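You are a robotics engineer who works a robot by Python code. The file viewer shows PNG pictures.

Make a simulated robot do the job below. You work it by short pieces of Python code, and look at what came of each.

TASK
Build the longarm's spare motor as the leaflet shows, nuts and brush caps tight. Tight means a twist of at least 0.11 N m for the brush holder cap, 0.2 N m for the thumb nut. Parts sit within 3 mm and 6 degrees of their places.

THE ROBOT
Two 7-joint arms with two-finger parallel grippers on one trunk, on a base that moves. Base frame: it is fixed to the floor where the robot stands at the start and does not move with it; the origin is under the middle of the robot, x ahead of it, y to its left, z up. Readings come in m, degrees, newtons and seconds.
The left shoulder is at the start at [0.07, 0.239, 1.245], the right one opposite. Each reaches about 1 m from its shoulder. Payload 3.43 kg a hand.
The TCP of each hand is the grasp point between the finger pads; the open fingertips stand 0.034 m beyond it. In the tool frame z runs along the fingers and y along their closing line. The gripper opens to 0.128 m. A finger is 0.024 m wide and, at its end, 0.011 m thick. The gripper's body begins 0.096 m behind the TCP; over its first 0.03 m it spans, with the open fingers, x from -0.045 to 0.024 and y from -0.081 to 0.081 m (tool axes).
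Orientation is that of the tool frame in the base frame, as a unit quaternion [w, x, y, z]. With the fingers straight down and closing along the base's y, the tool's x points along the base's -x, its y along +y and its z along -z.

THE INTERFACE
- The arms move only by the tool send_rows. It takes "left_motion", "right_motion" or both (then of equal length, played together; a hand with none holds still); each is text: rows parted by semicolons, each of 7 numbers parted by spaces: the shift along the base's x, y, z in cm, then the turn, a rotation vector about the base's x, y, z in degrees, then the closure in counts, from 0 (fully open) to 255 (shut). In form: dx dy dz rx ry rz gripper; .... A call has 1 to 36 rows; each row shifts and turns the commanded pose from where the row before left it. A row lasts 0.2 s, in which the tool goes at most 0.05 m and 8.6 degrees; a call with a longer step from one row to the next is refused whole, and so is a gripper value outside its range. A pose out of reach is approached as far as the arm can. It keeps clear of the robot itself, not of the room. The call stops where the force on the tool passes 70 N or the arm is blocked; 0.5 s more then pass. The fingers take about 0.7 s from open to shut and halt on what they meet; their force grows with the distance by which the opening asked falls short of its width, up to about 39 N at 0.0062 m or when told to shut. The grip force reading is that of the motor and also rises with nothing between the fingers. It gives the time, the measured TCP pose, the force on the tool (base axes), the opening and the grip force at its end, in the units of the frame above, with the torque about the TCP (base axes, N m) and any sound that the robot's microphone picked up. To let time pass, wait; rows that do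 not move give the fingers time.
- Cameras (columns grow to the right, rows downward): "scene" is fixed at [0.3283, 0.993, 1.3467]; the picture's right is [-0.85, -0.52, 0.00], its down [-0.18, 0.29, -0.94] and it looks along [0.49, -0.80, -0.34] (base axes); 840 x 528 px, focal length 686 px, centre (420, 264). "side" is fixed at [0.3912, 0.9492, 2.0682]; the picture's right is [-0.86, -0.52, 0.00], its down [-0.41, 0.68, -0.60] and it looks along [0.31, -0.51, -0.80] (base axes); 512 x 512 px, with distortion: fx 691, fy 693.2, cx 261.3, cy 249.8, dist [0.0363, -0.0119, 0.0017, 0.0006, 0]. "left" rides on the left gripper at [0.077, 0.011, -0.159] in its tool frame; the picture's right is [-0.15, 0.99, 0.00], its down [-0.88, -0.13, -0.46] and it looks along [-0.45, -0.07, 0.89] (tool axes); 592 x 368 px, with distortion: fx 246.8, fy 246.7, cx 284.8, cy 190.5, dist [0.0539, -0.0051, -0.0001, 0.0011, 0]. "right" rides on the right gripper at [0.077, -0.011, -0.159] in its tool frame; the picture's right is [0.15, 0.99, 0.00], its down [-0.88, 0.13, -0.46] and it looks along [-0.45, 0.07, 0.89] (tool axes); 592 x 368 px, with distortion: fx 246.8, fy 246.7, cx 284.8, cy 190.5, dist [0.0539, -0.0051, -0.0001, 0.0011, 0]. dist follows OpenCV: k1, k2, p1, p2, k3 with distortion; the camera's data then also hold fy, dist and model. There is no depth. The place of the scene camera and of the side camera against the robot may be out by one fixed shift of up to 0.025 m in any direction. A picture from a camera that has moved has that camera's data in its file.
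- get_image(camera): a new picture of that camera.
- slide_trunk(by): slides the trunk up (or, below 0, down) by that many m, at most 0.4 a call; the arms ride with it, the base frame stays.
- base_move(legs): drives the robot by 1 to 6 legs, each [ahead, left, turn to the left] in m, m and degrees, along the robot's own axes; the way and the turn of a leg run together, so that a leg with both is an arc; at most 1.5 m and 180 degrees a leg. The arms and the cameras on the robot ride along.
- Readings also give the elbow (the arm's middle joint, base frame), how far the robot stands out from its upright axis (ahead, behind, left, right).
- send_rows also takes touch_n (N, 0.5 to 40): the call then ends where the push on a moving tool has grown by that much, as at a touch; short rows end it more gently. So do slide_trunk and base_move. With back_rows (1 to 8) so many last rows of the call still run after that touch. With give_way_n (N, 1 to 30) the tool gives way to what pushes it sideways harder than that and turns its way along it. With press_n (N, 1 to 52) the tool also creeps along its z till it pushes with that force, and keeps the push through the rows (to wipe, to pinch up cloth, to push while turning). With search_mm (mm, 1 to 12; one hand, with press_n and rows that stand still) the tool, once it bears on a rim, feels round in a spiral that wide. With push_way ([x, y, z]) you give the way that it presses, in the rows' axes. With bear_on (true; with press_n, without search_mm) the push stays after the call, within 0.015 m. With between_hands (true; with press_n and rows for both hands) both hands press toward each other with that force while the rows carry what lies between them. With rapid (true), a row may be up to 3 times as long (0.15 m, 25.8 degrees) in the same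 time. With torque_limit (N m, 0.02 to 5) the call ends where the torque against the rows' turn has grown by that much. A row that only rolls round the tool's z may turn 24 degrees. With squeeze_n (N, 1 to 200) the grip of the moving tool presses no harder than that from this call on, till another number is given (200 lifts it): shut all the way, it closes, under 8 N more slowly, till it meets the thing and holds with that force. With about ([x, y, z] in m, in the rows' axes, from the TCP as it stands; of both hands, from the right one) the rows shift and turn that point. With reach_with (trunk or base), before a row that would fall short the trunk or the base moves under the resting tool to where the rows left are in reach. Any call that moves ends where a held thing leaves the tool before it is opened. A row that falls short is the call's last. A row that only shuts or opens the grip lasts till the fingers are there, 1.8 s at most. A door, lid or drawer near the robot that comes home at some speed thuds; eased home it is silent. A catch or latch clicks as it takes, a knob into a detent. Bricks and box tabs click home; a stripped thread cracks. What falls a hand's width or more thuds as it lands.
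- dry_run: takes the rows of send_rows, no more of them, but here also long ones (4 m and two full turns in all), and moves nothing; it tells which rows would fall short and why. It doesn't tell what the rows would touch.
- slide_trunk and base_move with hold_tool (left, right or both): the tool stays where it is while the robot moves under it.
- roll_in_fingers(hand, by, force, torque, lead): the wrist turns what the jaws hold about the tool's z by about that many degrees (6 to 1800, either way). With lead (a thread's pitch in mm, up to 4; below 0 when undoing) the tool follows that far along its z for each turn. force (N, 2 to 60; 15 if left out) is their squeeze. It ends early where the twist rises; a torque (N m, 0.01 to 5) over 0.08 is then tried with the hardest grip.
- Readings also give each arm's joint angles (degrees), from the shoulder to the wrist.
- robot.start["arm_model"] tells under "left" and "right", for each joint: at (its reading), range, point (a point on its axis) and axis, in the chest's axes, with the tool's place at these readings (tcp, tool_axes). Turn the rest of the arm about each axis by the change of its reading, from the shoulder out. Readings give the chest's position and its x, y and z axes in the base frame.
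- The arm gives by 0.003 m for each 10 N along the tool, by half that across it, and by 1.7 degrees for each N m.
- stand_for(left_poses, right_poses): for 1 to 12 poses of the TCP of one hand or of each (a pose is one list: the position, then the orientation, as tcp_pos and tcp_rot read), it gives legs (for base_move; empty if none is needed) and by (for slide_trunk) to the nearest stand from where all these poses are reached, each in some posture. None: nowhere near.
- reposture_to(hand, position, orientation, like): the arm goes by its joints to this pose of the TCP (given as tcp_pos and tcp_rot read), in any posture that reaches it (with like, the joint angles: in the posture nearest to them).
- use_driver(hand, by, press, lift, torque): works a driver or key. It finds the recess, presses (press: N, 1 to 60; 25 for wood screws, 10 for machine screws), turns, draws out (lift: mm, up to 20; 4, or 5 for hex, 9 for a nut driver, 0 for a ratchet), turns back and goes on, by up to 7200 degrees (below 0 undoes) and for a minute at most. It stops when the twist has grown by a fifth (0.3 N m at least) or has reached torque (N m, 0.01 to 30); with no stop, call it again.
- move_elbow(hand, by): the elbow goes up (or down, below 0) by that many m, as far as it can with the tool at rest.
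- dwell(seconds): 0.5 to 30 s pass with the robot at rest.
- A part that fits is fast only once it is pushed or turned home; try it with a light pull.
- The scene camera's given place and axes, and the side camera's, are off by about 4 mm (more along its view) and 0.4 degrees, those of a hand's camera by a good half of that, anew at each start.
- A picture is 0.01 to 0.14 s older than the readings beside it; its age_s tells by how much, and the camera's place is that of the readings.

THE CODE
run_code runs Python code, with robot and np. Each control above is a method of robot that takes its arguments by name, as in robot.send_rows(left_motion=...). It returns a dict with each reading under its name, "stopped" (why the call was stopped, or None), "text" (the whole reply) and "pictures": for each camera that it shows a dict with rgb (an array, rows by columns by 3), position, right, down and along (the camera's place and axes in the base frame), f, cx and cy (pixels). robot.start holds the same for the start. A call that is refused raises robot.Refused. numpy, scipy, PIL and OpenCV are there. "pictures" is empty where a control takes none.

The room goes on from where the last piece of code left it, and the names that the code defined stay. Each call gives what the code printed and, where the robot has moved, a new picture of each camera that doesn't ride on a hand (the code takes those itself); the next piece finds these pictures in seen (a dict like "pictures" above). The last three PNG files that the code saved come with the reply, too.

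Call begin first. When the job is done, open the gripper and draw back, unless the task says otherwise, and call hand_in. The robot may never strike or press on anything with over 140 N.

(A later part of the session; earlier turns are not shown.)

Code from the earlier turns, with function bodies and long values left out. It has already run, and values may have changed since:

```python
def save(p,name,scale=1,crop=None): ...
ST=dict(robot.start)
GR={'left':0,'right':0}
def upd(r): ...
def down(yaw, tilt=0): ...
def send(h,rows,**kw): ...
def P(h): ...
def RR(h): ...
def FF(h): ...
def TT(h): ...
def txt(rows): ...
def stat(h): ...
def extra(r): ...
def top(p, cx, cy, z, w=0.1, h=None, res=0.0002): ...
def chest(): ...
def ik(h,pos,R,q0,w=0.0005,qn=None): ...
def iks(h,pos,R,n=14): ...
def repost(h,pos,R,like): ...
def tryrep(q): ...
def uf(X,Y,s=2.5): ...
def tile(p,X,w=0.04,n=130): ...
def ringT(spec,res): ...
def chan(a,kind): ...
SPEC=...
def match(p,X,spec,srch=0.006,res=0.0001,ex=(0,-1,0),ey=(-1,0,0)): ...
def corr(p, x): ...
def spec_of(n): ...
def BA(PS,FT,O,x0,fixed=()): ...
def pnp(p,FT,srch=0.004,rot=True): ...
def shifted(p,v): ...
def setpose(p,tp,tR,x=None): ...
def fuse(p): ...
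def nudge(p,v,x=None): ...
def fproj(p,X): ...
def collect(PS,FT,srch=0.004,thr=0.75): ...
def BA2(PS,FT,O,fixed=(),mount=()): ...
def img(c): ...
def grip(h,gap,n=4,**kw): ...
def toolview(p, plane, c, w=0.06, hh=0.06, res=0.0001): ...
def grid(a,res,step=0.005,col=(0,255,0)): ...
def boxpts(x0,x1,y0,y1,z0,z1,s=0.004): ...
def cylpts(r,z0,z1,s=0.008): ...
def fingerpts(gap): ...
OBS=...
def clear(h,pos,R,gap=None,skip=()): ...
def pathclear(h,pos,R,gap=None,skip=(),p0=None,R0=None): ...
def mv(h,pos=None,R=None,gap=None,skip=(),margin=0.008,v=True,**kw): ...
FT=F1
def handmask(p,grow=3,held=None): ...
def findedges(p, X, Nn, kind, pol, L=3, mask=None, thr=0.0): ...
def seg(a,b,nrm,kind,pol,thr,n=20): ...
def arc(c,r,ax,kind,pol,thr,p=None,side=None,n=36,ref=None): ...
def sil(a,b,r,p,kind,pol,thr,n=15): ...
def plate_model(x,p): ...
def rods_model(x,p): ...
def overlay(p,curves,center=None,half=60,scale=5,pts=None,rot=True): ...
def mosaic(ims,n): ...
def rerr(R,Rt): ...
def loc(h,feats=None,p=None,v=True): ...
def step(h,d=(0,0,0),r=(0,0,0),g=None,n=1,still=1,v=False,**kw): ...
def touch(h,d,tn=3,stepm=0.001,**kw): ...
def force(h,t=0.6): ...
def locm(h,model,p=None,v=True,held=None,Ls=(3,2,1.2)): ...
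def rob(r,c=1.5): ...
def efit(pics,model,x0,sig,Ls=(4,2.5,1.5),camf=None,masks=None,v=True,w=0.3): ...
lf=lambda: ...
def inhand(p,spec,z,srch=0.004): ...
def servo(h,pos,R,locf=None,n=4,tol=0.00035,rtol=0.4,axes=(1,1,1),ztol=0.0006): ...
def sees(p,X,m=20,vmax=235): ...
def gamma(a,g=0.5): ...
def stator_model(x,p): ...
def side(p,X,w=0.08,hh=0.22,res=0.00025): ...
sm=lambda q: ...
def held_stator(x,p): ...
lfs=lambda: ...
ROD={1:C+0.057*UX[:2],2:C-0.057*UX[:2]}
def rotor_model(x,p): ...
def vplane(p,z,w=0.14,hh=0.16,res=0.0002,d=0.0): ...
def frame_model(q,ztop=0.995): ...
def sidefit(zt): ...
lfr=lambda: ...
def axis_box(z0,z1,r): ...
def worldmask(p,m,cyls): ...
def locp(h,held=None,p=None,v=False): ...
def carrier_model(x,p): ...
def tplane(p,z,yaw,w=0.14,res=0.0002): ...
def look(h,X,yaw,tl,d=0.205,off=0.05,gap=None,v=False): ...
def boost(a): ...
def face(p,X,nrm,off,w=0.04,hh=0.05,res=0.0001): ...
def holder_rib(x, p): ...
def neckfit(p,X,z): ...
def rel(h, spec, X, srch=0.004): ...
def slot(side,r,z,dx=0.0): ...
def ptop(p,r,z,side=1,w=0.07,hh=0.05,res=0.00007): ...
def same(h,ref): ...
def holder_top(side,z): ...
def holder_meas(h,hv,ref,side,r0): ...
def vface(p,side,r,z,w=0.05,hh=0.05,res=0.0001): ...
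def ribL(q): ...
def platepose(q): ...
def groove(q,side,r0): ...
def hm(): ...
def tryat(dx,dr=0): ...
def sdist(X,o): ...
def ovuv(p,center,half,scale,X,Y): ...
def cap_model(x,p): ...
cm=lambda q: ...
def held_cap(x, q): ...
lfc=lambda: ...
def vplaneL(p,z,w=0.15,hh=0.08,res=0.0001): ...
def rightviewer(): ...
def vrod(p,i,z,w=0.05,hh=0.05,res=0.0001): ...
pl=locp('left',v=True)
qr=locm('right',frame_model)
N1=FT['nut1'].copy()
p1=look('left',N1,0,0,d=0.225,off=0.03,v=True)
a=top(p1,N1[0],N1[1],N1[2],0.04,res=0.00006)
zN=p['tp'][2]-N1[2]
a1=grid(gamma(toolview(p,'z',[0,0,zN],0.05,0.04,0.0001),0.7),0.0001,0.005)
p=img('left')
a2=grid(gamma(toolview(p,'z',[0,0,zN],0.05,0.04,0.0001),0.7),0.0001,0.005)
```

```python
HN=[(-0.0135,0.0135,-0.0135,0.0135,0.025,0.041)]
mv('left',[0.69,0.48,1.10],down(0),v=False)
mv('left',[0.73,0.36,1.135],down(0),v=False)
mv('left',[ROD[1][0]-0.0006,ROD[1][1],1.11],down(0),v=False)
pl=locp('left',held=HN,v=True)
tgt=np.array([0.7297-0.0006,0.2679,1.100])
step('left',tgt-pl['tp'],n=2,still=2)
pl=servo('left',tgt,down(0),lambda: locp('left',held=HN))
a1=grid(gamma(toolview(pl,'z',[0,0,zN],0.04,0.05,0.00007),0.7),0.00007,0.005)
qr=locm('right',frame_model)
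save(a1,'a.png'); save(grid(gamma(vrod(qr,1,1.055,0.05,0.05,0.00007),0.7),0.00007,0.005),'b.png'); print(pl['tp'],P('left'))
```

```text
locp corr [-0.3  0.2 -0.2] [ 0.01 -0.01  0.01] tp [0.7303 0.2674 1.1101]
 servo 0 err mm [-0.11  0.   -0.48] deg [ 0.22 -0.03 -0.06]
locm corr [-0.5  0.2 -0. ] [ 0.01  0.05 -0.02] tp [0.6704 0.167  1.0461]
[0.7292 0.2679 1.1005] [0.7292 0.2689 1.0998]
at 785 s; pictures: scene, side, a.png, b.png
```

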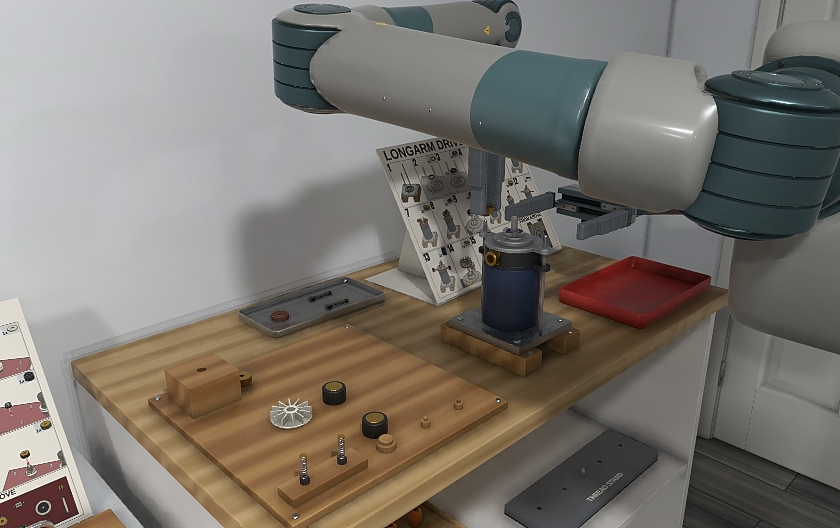

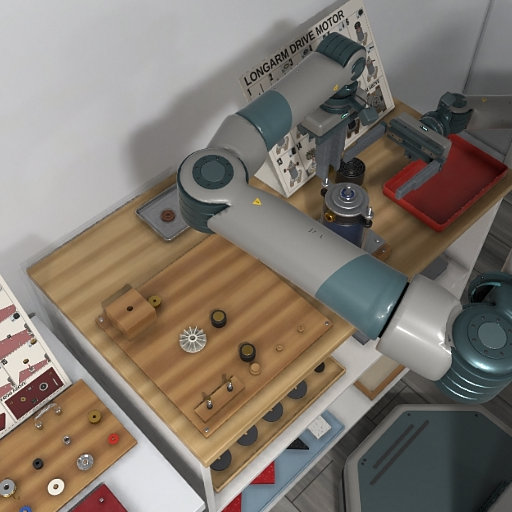

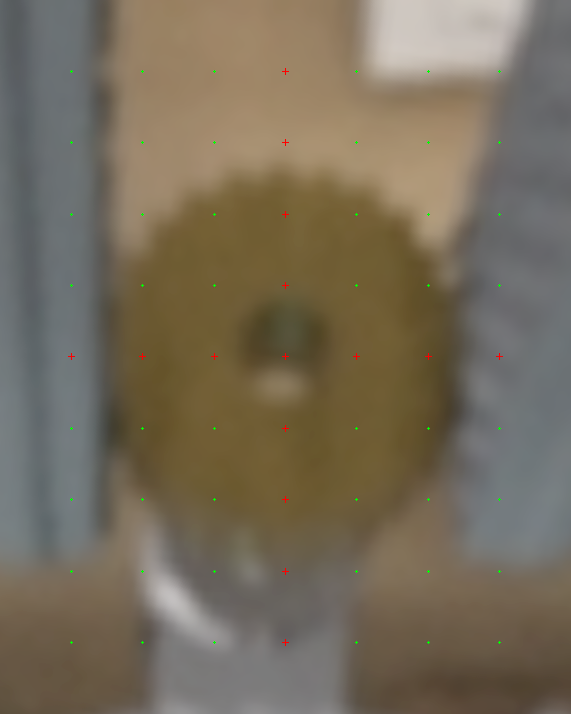

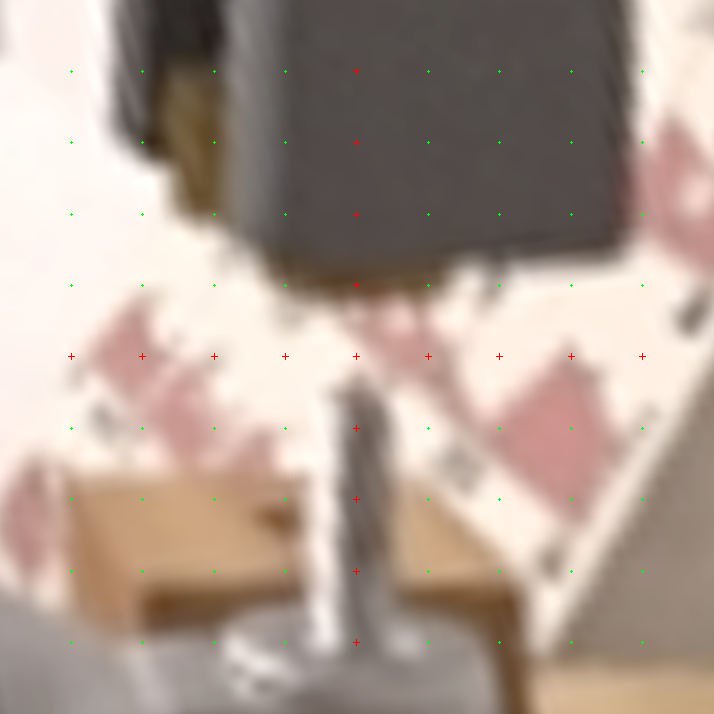

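```python
touch('left',[-0.0001,0,-0.022],4,0.0007)
print(force('left'))
pl=locp('left',held=HN,v=True)
a1=grid(gamma(toolview(pl,'z',[0,0,zN],0.04,0.05,0.00007),0.7),0.00007,0.005)
qr=locm('right',frame_model)
save(a1,'a.png'); save(grid(gamma(vrod(qr,1,1.05,0.05,0.05,0.00007),0.7),0.00007,0.005),'b.png'); print(ST['left_joints'] if 'left_joints' in ST else list(ST))
```

```text
>> stopped in row 16 (left hand): the force on the tool changed by as much as was asked; the commanded pose now lies on the row's line, as far along as the tool got
left t 788.9 pos [0.7283 0.2685 1.0922] z [ 0.    -0.004 -1.   ] y [-0.002  1.    -0.004] F [ 0.4 -1.   0.2] T [-0.05 -0.01  0.01] gap 0.0245 gf 21.7 stop stopped in row 16 (left hand): the force on the tool changed by as much as was asked; the commanded pose now lies on the row's line, as far along as the tool got
(array([ 0.1686, -1.9161,  1.3   ]), array([-0.0655, -0.0266, -0.04  ]))
locp corr [-0.5 -0.1 -0.1] [-0.    0.01 -0.02] tp [0.7287 0.2687 1.092 ]
locm corr [-0.2  0.3  0. ] [ 0.01  0.04 -0.03] tp [0.6705 0.167  1.0461]
['stopped', 'text', 'time', 'left_tcp_pos', 'left_tcp_rot', 'left_force', 'left_torque', 'left_finger_gap', 'left_grasp_force', 'left_joint angles', 'left_elbow', 'right_tcp_pos', 'right_tcp_rot', 'right_force', 'right_torque', 'right_finger_gap', 'right_grasp_force', 'right_joint angles', 'right_elbow', 'trunk travel left (down, up)', 'robot x, y, heading', 'stands out', 'chest position', 'chest axes', 'pictures', 'arm_model', "right joints allow a turn about the tool's z of", 'right hand out of reach, approached as far as the arm can', "left joints allow a turn about the tool's z of", 'left_mean force', 'right_mean force', 'stopped in row 23 (left hand)', 'stopped in row 14 (left hand)', 'stopped in row 16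 (left hand)', 'stopped in row 10 (left hand)', 'stopped in row 21 (left hand)', 'stopped in row 33 (left hand)', 'stopped in row 19 (left hand)', 'stopped in row 28 (left hand)', 'stopped in row 18 (right hand)', 'stopped in row 8 (right hand)', 'stopped in row 14 (right hand)', 'stopped in row 29 (right hand)', 'stopped in row 31 (right hand)', 'stopped in row 26 (right hand)', 'stopped in row 20 (left hand)']
at 789 s; pictures: scene, side, a.png, b.png
```

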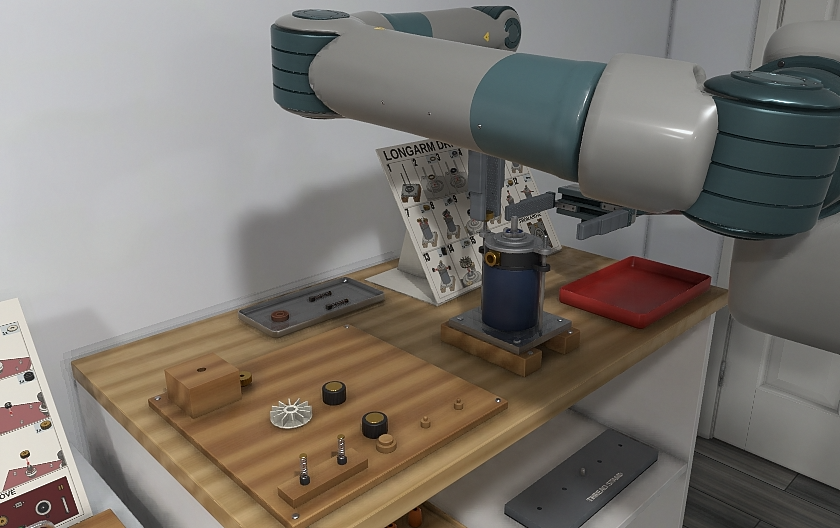

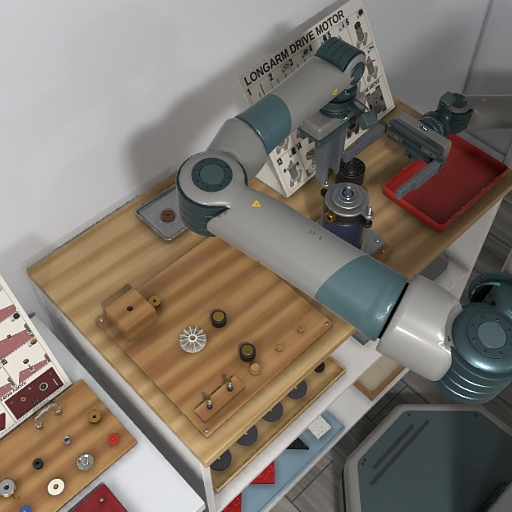

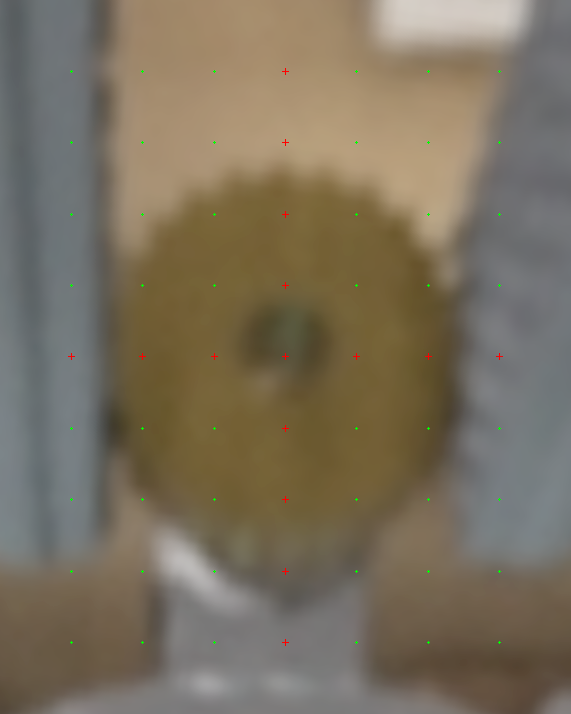

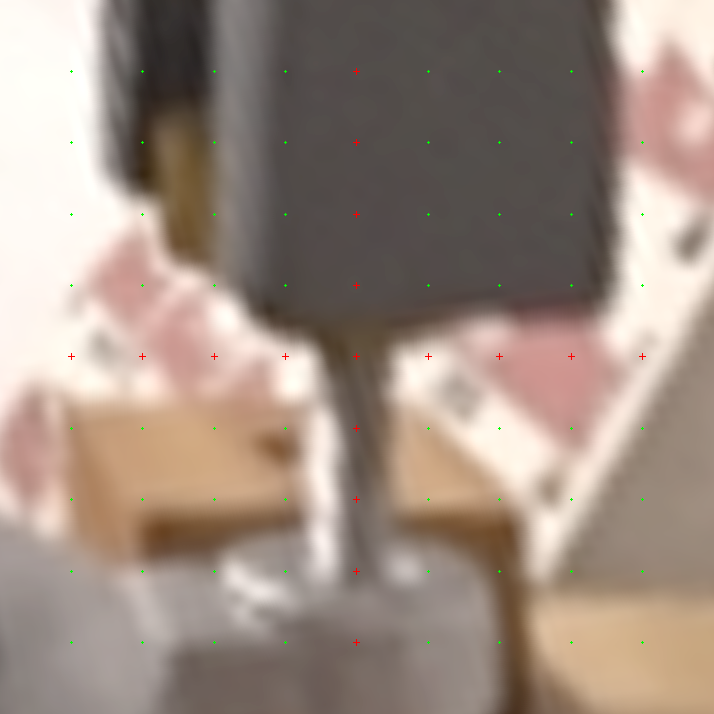

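```python
step('left',[0.0004,-0.0008,0.0015],still=2)
tgt=np.array([0.7292,0.2679,1.0935])
pl=servo('left',tgt,down(0),lambda: locp('left',held=HN),tol=0.00025,ztol=0.001)
touch('left',[0,0,-0.012],5,0.0004)
print(force('left'))
pl=locp('left',held=HN,v=True)
qr=locm('right',frame_model)
save(grid(gamma(vrod(qr,1,1.05,0.05,0.05,0.00007),0.7),0.00007,0.005),'b.png'); print(ST['left_joint angles'],ST["left joints allow a turn about the tool's z of"])
```

```text
servo 0 err mm [ 0.12 -0.46  0.95] deg [ 0.15 -0.04 -0.05]
 servo 4 err mm [0.01 0.53 0.19] deg [ 0.15 -0.12 -0.08]
left t 799.1 pos [0.7293 0.2673 1.0827] z [ 0.    -0.002 -1.   ] y [-0.002  1.    -0.002] F [-0.1  0.7 -0.8] T [0.01 0.   0.01] gap 0.0245 gf 21.2 stop None
(array([ 0.1457,  0.2424, -0.4   ]), array([-0.0388, -0.0097,  0.03  ]))
locp corr [-0.   0.1 -0.1] [ 0.01 -0.01 -0.03] tp [0.729  0.2676 1.0828]
locm corr [-0.3  0.2 -0. ] [ 0.01  0.05 -0.03] tp [0.6705 0.167  1.0461]
[96.4, 16.0, -87.1, 103.3, -83.1, 92.8, -92.4] [80.0, -300.0]
at 800 s; pictures: scene, side, b.png
```

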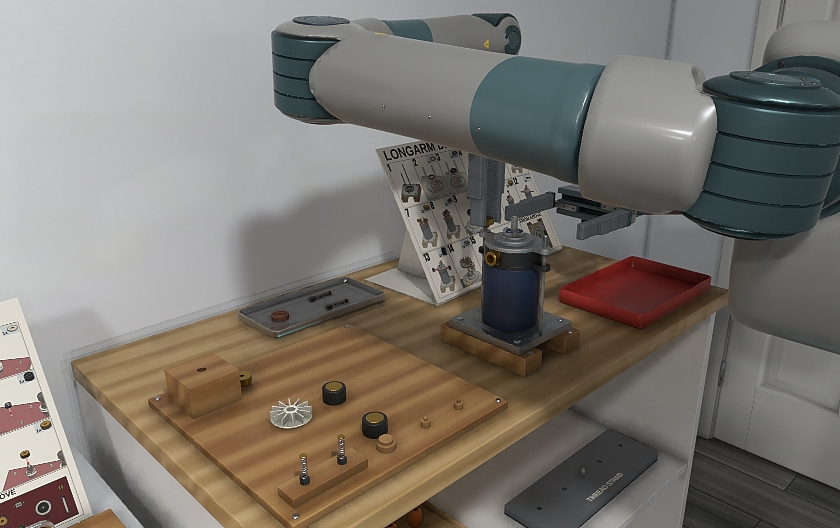

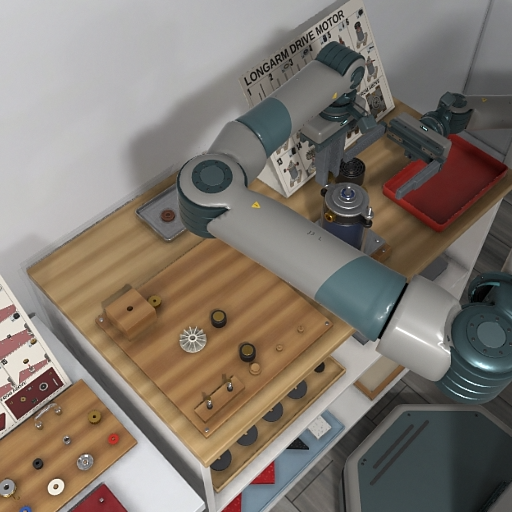

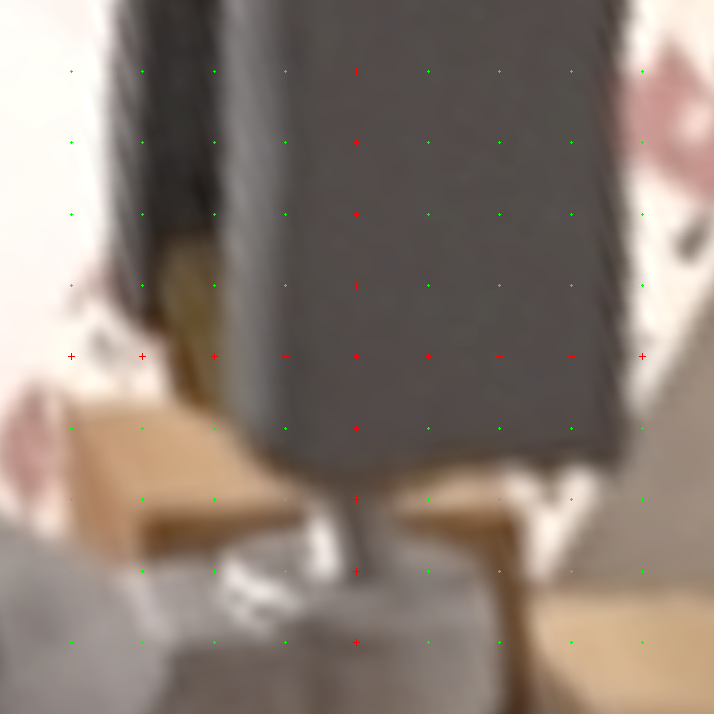

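```python
touch('left',[0,0,-0.009],5,0.0003)
print(force('left'))
pl=locp('left',held=HN,v=True)
qr=locm('right',frame_model)
save(grid(gamma(vrod(qr,1,1.05,0.05,0.05,0.00007),0.7),0.00007,0.005),'b.png')
a1=grid(gamma(toolview(pl,'z',[0,0,zN],0.04,0.05,0.00007),0.7),0.00007,0.005); save(a1,'a.png')
```

```text
>> stopped in row 17 (left hand): the force on the tool changed by as much as was asked; the commanded pose now lies on the row's line, as far along as the tool got
left t 803.6 pos [0.7291 0.2681 1.0802] z [ 0.    -0.002 -1.   ] y [-0.002  1.    -0.002] F [ 0.1 -2.   0.3] T [0.01 0.03 0.  ] gap 0.0245 gf 22.0 stop stopped in row 17 (left hand): the force on the tool changed by as much as was asked; the commanded pose now lies on the row's line, as far along as the tool got
(array([ 1.9879, -1.3595,  0.    ]), array([ 0.0024, -0.0509, -0.01  ]))
locp corr [-0.2 -0.4 -0.1] [-0.02 -0.01  0.01] tp [0.7291 0.2678 1.0801]
locm corr [-0.1  0.2  0. ] [ 0.01  0.05 -0.03] tp [0.6706 0.1669 1.0461]
at 804 s; pictures: scene, side, b.png, a.png
```

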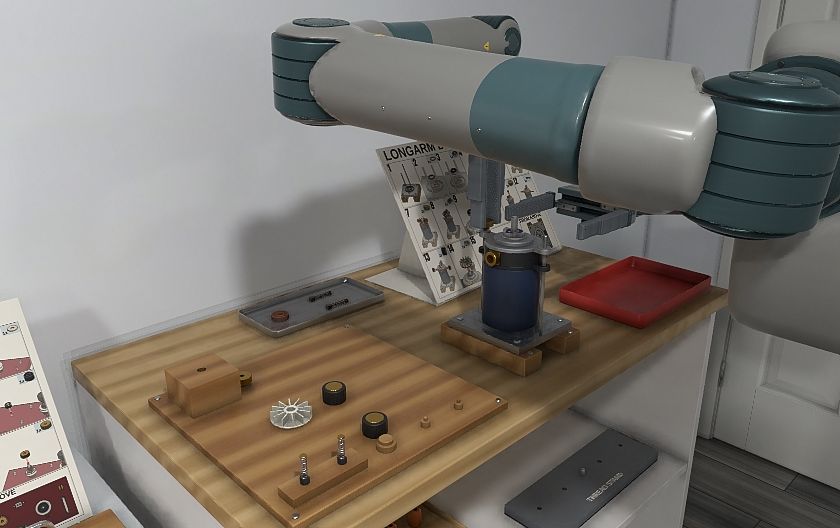

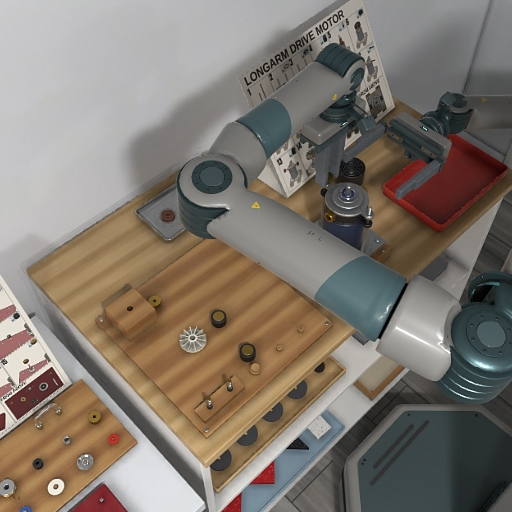

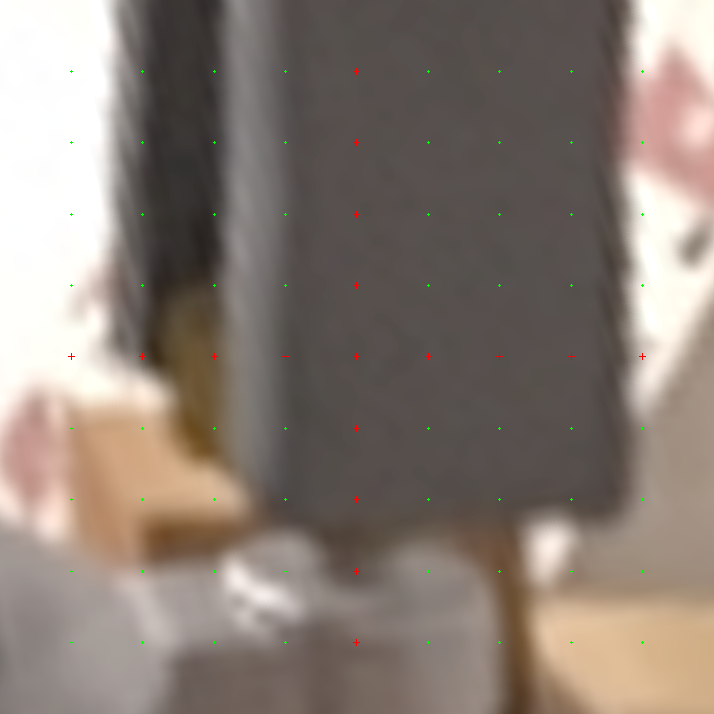

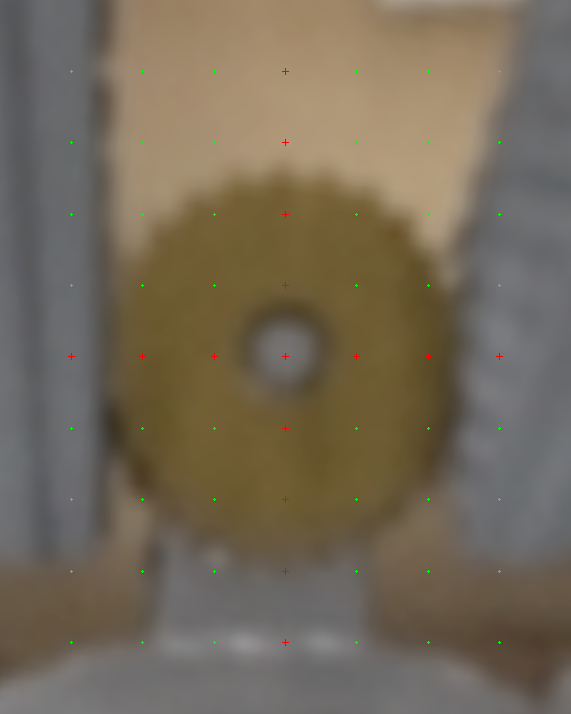

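```python
def twist(h,deg,tl=0.12,press=None,rs=8,still=0,v=True,**kw):
    # clockwise (about the tool's z) by deg
    ax=RR(h)[:,2]*np.sign(deg); 
    ax=TAX[h]*np.sign(deg) if TAX.get(h) is not None else ax
    n=int(np.ceil(abs(deg)/rs)); assert n+still<=36
    rows=[[0,0,0,*(ax*abs(deg)/n),GR[h]]]*n+[[0,0,0,0,0,0,GR[h]]]*still
    R0=RR(h); p0=P(h)
    if tl: kw['torque_limit']=tl
    if press: kw['press_n']=press
    r=upd(robot.send_rows(**{h+'_motion':txt(rows)},**kw)); extra(r)
    Rr=R0.T@RR(h); a=np.degrees(np.arctan2(Rr[1,0],Rr[0,0])); a=(a+20)%360-20 if deg>0 else (a-20)%360-340
    if v: print(' turned %.1f'%a,'adv mm %.2f'%((P(h)-p0)@R0[:,2]*1000),'pos',P(h),'F',FF(h).round(1),'Tz %.3f'%(TT(h)@RR(h)[:,2]),'gap',ST[h+'_finger_gap'],'q7',ST[h+'_joint angles'][6])
    return a,r
TAX={'left':np.array([0,0,-1.])}
a,r=twist('left',48,tl=0.15,press=3,rs=6)
for y in range(-60,250,30): print(y,pathclear('left',np.array([*ROD[1],1.078]),down(y),0.034,('rod1','ear1'))[0] if abs(y+48)<170 else None)
```

```text
turned 47.4 adv mm 0.20 pos [0.7293 0.2684 1.08  ] F [ 0.9 -0.5  2.6] Tz -0.040 gap 0.0245 q7 -139.7
-60 (0.004, 'boss')
-30 (0.0055, 'boss')
0 (0.0059, 'boss')
30 (0.0059, 'boss')
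60 (0.004, 'boss')
90 (0.004, 'boss')
120 (0.004, 'boss')
150 None
180 None
210 None
240 None
at 806 s; pictures: scene, side
```

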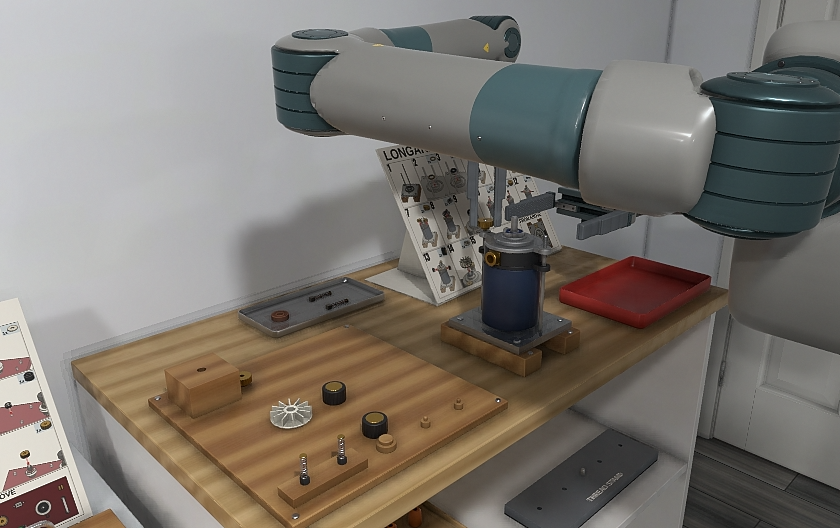

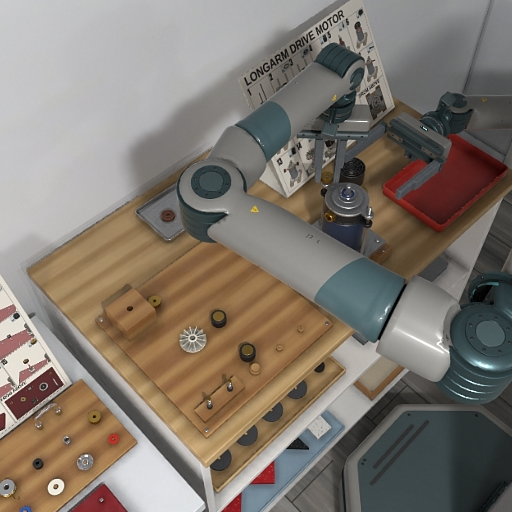

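```python
def yawof(h): y=RR(h)[:,1]; return np.degrees(np.arctan2(-y[0],y[1]))
def unwind(h,deg,ax):
    n=int(np.ceil(deg/8.0)); rows=[[0,0,0,*(-np.array(ax)*deg/n),GR[h]]]*n
    t=robot.dry_run(**{h+'_motion':txt(rows[:36])})['text']
    if not t.startswith('every row'): raise Exception(t)
    r=send(h,rows); extra(r)
grip('left',0.035,n=3)
step('left',[0.0003,-0.0003,0.0],still=1)
unwind('left',270,TAX['left']); stat('left'); print(yawof('left'),ST['left_joint angles'])
pl=img('left'); o=inhand(pl,SPEC['nut'],0.026)
a1=grid(gamma(toolview(pl,'z',[0,0,zN],0.05,0.05,0.00007),0.7),0.00007,0.005); save(a1,'a.png')
qr=locm('right',frame_model)
save(grid(gamma(vrod(qr,1,1.05,0.05,0.05,0.00007),0.7),0.00007,0.005),'b.png')
```

```text
left t 815.2 pos [0.7289 0.267  1.0787] z [-0.006  0.011 -1.   ] y [ 0.675 -0.737 -0.012] F [ 0.4 -0.   0.2] T [-0.02  0.01  0.03] gap 0.0355 gf 0.0 stop None
-137.50953063002092 [104.1, 15.2, -97.9, 102.9, -77.7, 83.5, 128.3]
in hand [-3.9  1.9 26. ] 0.16
locm corr [-0.3  0.1  0. ] [ 0.01  0.06 -0.03] tp [0.6704 0.1667 1.0461]
at 815 s; pictures: scene, side, a.png, b.png
```

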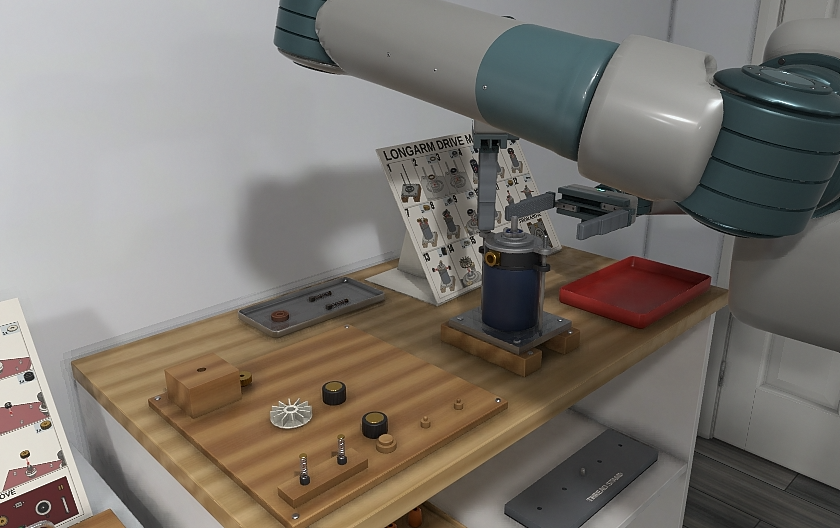

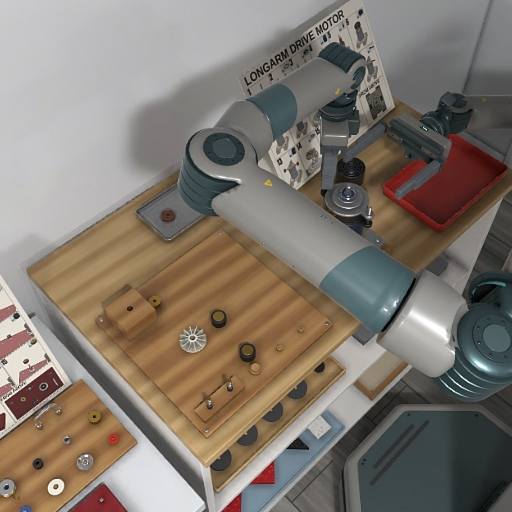

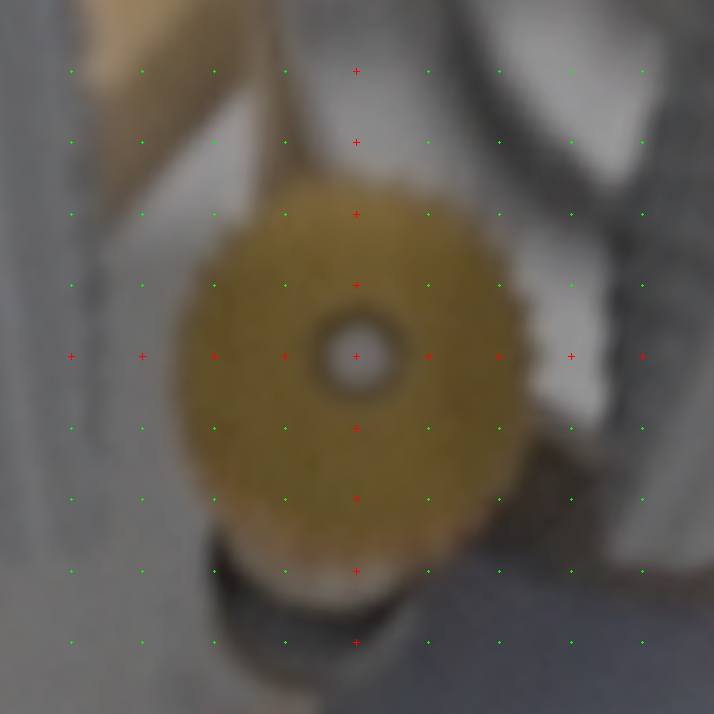

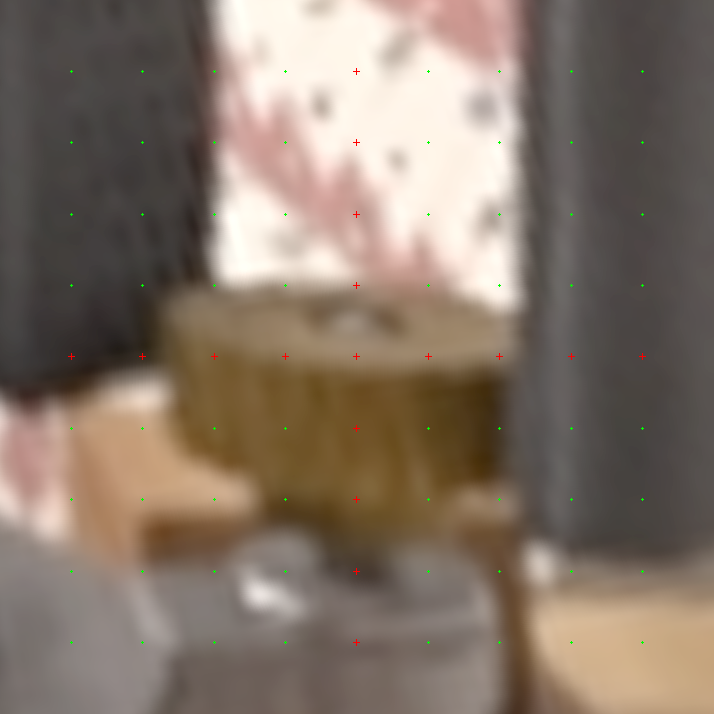

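```python
def level(h,ax):
    z=RR(h)[:,2]; r=np.degrees(np.cross(z,ax)); 
    if np.linalg.norm(r)>0.4: step(h,(0,0,0),r*0.8,still=1)
level('left',TAX['left'])
grip('left',0,n=5,squeeze_n=30); stat('left')
a,r=twist('left',270,tl=0.12,press=3,rs=8)
qr=locm('right',frame_model)
save(grid(gamma(vrod(qr,1,1.05,0.05,0.05,0.00007),0.7),0.00007,0.005),'b.png')
```

```text
left t 817.4 pos [0.7287 0.2674 1.0791] z [ 0.    -0.004 -1.   ] y [ 0.675 -0.737  0.003] F [-0.6  2.5  3.5] T [0.11 0.12 0.04] gap 0.0244 gf 27.1 stop None
 turned 270.3 adv mm 0.80 pos [0.729  0.2673 1.0783] F [ 0.4 -1.   3.4] Tz 0.020 gap 0.0244 q7 -139.6
locm corr [-0.1  0.2  0. ] [ 0.01  0.05 -0.03] tp [0.6705 0.1668 1.046 ]
at 825 s; pictures: scene, side, b.png
```

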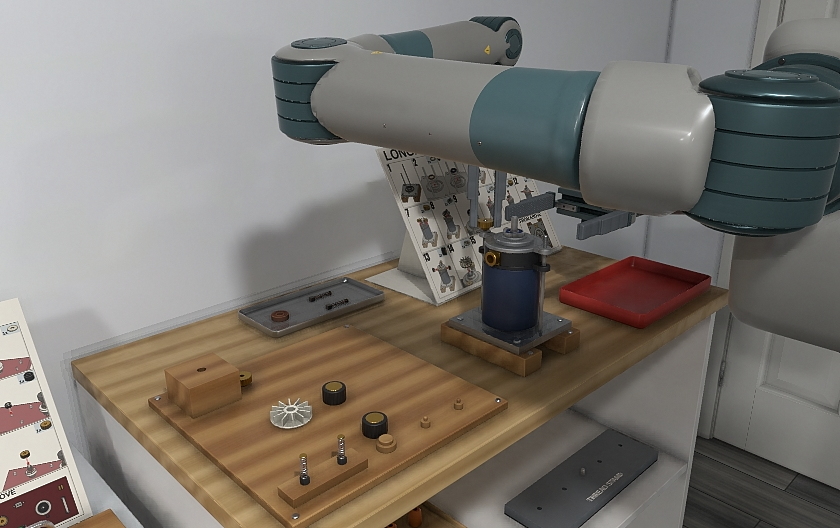

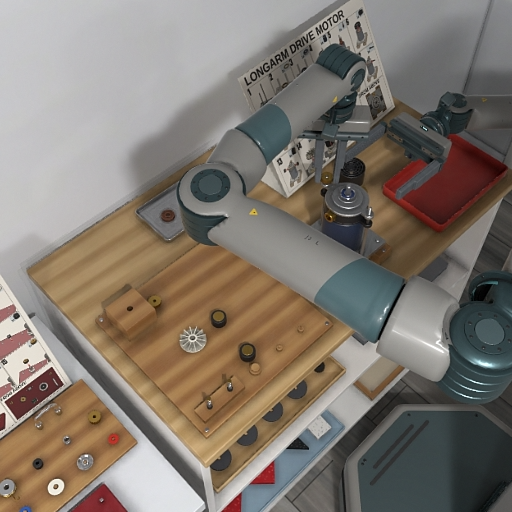

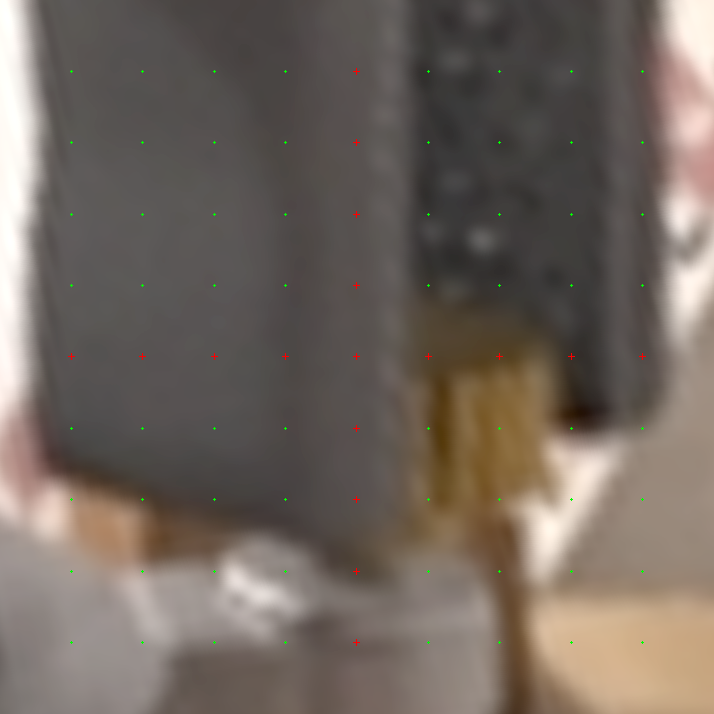

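```python
def nutstroke(i,tl=0.12,deg=270):
    grip('left',0.035,n=3)
    y=(yawof('left')+90)%360-90
    unwind('left',222-y,TAX['left']); level('left',TAX['left'])
    qr=locm('right',frame_model,v=False); im=grid(gamma(vrod(qr,i,1.045,0.04,0.03,0.00007),0.7),0.00007,0.005)
    grip('left',0,n=5,squeeze_n=30)
    a,r=twist('left',deg,tl=tl,press=3,rs=8)
    return a,r,im
ims=[]
for k in range(3):
    a,r,im=nutstroke(1); ims.append(im)
    if r['stopped']: break
save(mosaic(ims,3),'b.png'); print(force('left'))
```

```text
turned 270.3 adv mm 0.50 pos [0.729  0.2666 1.0763] F [-1.9  1.2  4.4] Tz -0.010 gap 0.0242 q7 -139.8
 turned 270.0 adv mm -0.50 pos [0.7291 0.2676 1.0745] F [1.  0.4 3.1] Tz -0.000 gap 0.0242 q7 -139.4
 turned 270.0 adv mm -0.70 pos [0.7291 0.2663 1.0729] F [-2.5  1.5  2.5] Tz -0.010 gap 0.0244 q7 -139.9
(array([-2.0363,  1.5535,  1.8   ]), array([-0.0218,  0.0049,  0.    ]))
at 880 s; pictures: scene, side, b.png
```

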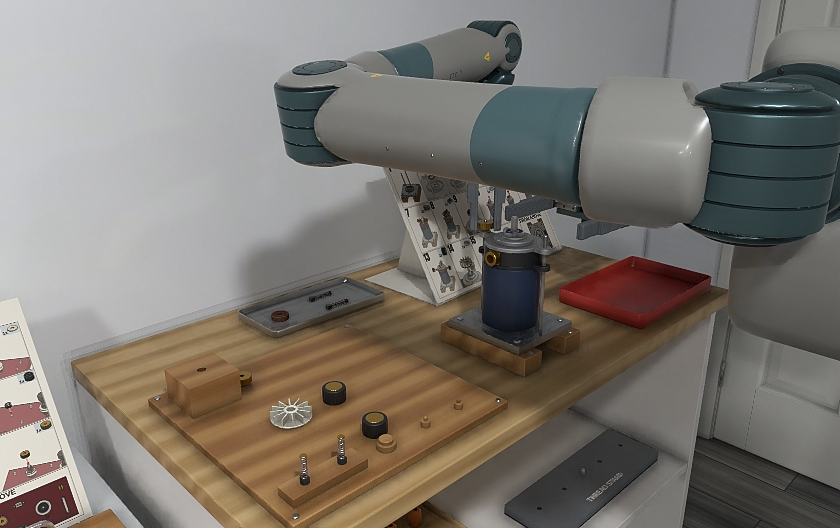

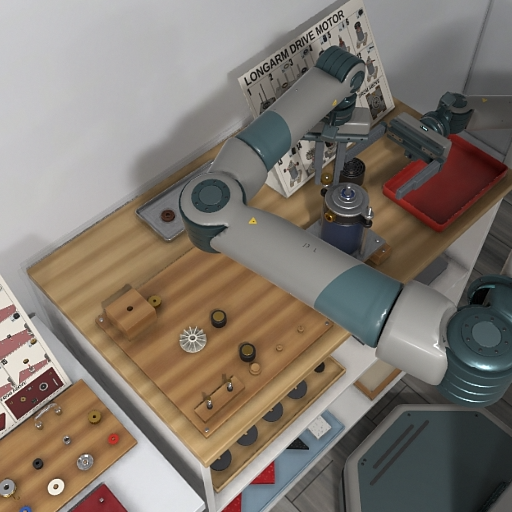

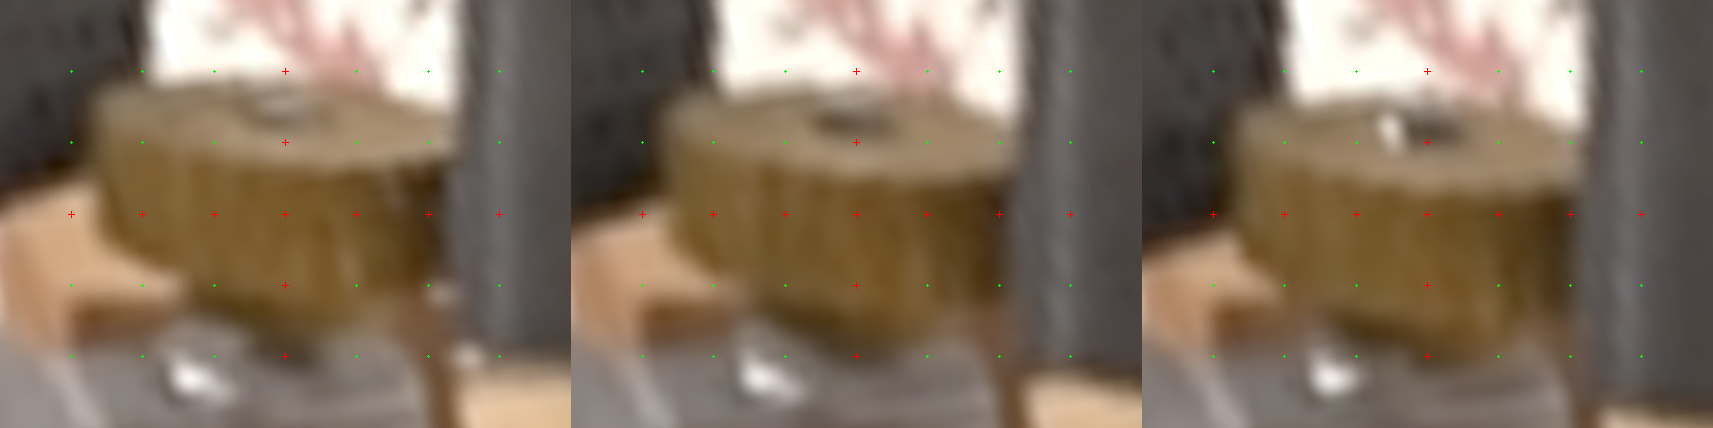

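```python
def nutstroke(i,tl=0.12,deg=270,z=1.0765,xy=None):
    grip('left',0.035,n=3)
    d=np.r_[(ROD[i]+[-0.0004,-0.0002] if xy is None else xy),z+0.001]-P('left'); step('left',d,still=1)
    y=(yawof('left')+90)%360-90
    unwind('left',222-y,TAX['left']); level('left',TAX['left'])
    print('  before grip',P('left'))
    qr=locm('right',frame_model,v=False); im=grid(gamma(vrod(qr,i,1.045,0.04,0.03,0.00007),0.7),0.00007,0.005)
    grip('left',0,n=5,squeeze_n=30)
    a,r=twist('left',deg,tl=tl,press=3,rs=8)
    return a,r,im
ims=[]
for k in range(2):
    a,r,im=nutstroke(1); ims.append(im)
    if r['stopped']: break
save(mosaic(ims,len(ims)),'b.png'); print(force('left'))
```

```text
before grip [0.73   0.2696 1.077 ]
 turned 270.0 adv mm -0.70 pos [0.7293 0.2686 1.0778] F [-0.8 -0.8  2.5] Tz -0.050 gap 0.0243 q7 -139.9
  before grip [0.7286 0.2671 1.078 ]
 turned 270.0 adv mm 0.51 pos [0.7301 0.265  1.0776] F [ 3.9 -1.3  2.1] Tz -0.051 gap 0.0241 q7 -139.5
(array([ 3.3939, -2.4518,  1.8   ]), array([ 0.0072, -0.0703,  0.09  ]))
at 917 s; pictures: scene, side, b.png
```

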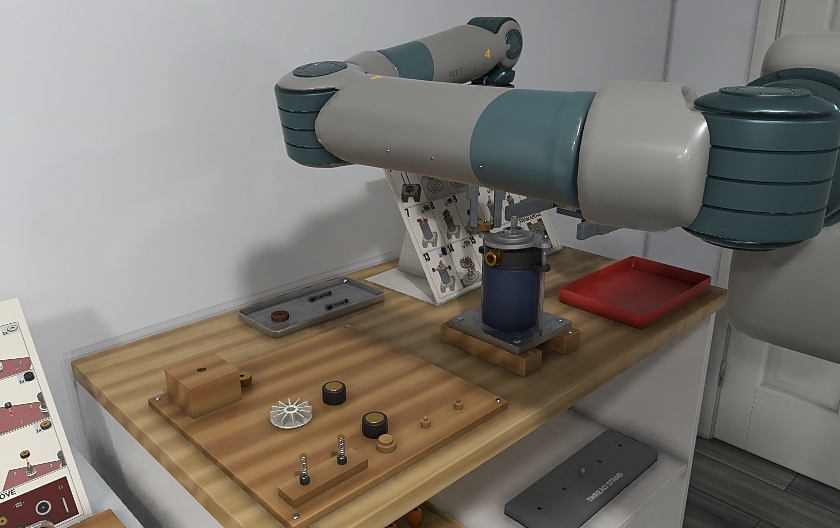

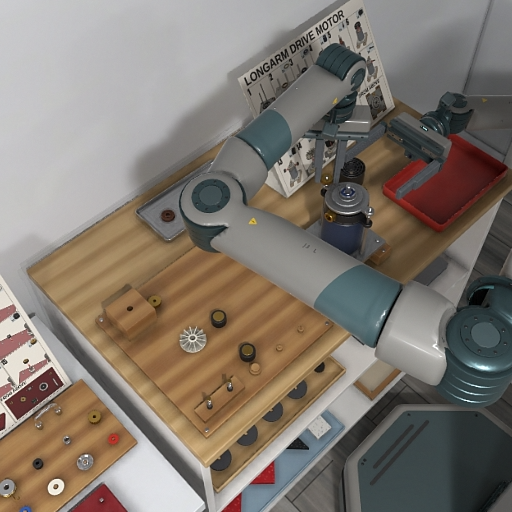

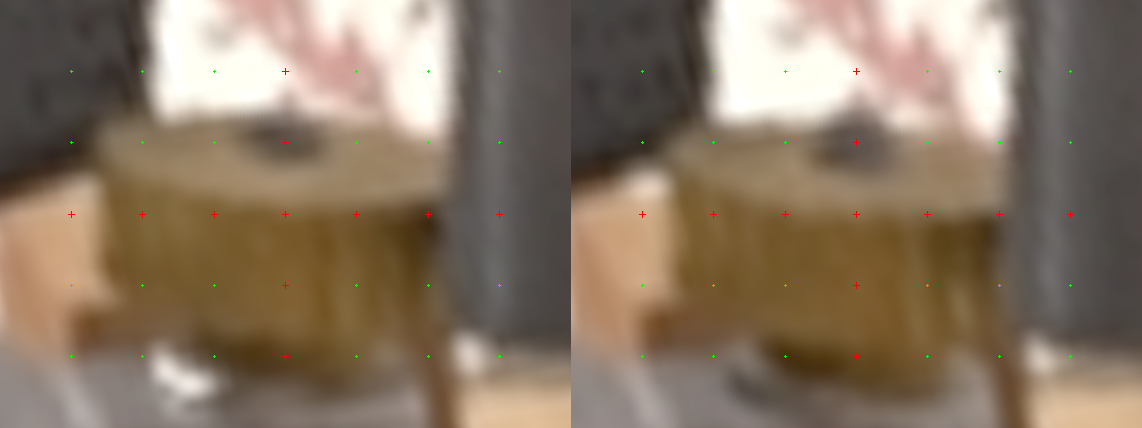

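```python
def nutregrip(i,yaw,z=1.0755,xy=None):
    grip('left',0.035,n=3)
    d=np.r_[(ROD[i]+[-0.0004,-0.0002] if xy is None else xy),z+0.0005]-P('left'); step('left',d,still=1)
    y=(yawof('left')+90)%360-90
    if yaw>y+1: unwind('left',yaw-y,TAX['left'])
    level('left',TAX['left'])
    print('  before grip',P('left'),force('left'))
    qr=locm('right',frame_model,v=False); im=grid(gamma(vrod(qr,i,1.045,0.05,0.04,0.00007),0.7),0.00007,0.005)
    grip('left',0,n=5,squeeze_n=200); print('  gripped',force('left'),ST['left_finger_gap'])
    return im
im=nutregrip(1,100)
a,r=twist('left',140,tl=0.2,press=3,rs=4); print(force('left'))
save(im,'b.png')
```

```text
before grip [0.7282 0.27   1.0754] (array([ 0.63  , -0.8735, -0.1   ]), array([0.0073, 0.0121, 0.    ]))
  gripped (array([ 2.8622,  0.5075, -0.3   ]), array([-0.0291, -0.0485,  0.01  ])) 0.0243
 turned 139.9 adv mm 0.78 pos [0.7312 0.2661 1.0732] F [ 8.1 -6.8  3.3] Tz -0.102 gap 0.0243 q7 -131.2
(array([ 7.3201, -7.0382,  1.9   ]), array([-0.2209, -0.354 ,  0.06  ]))
at 934 s; pictures: scene, side, b.png
```

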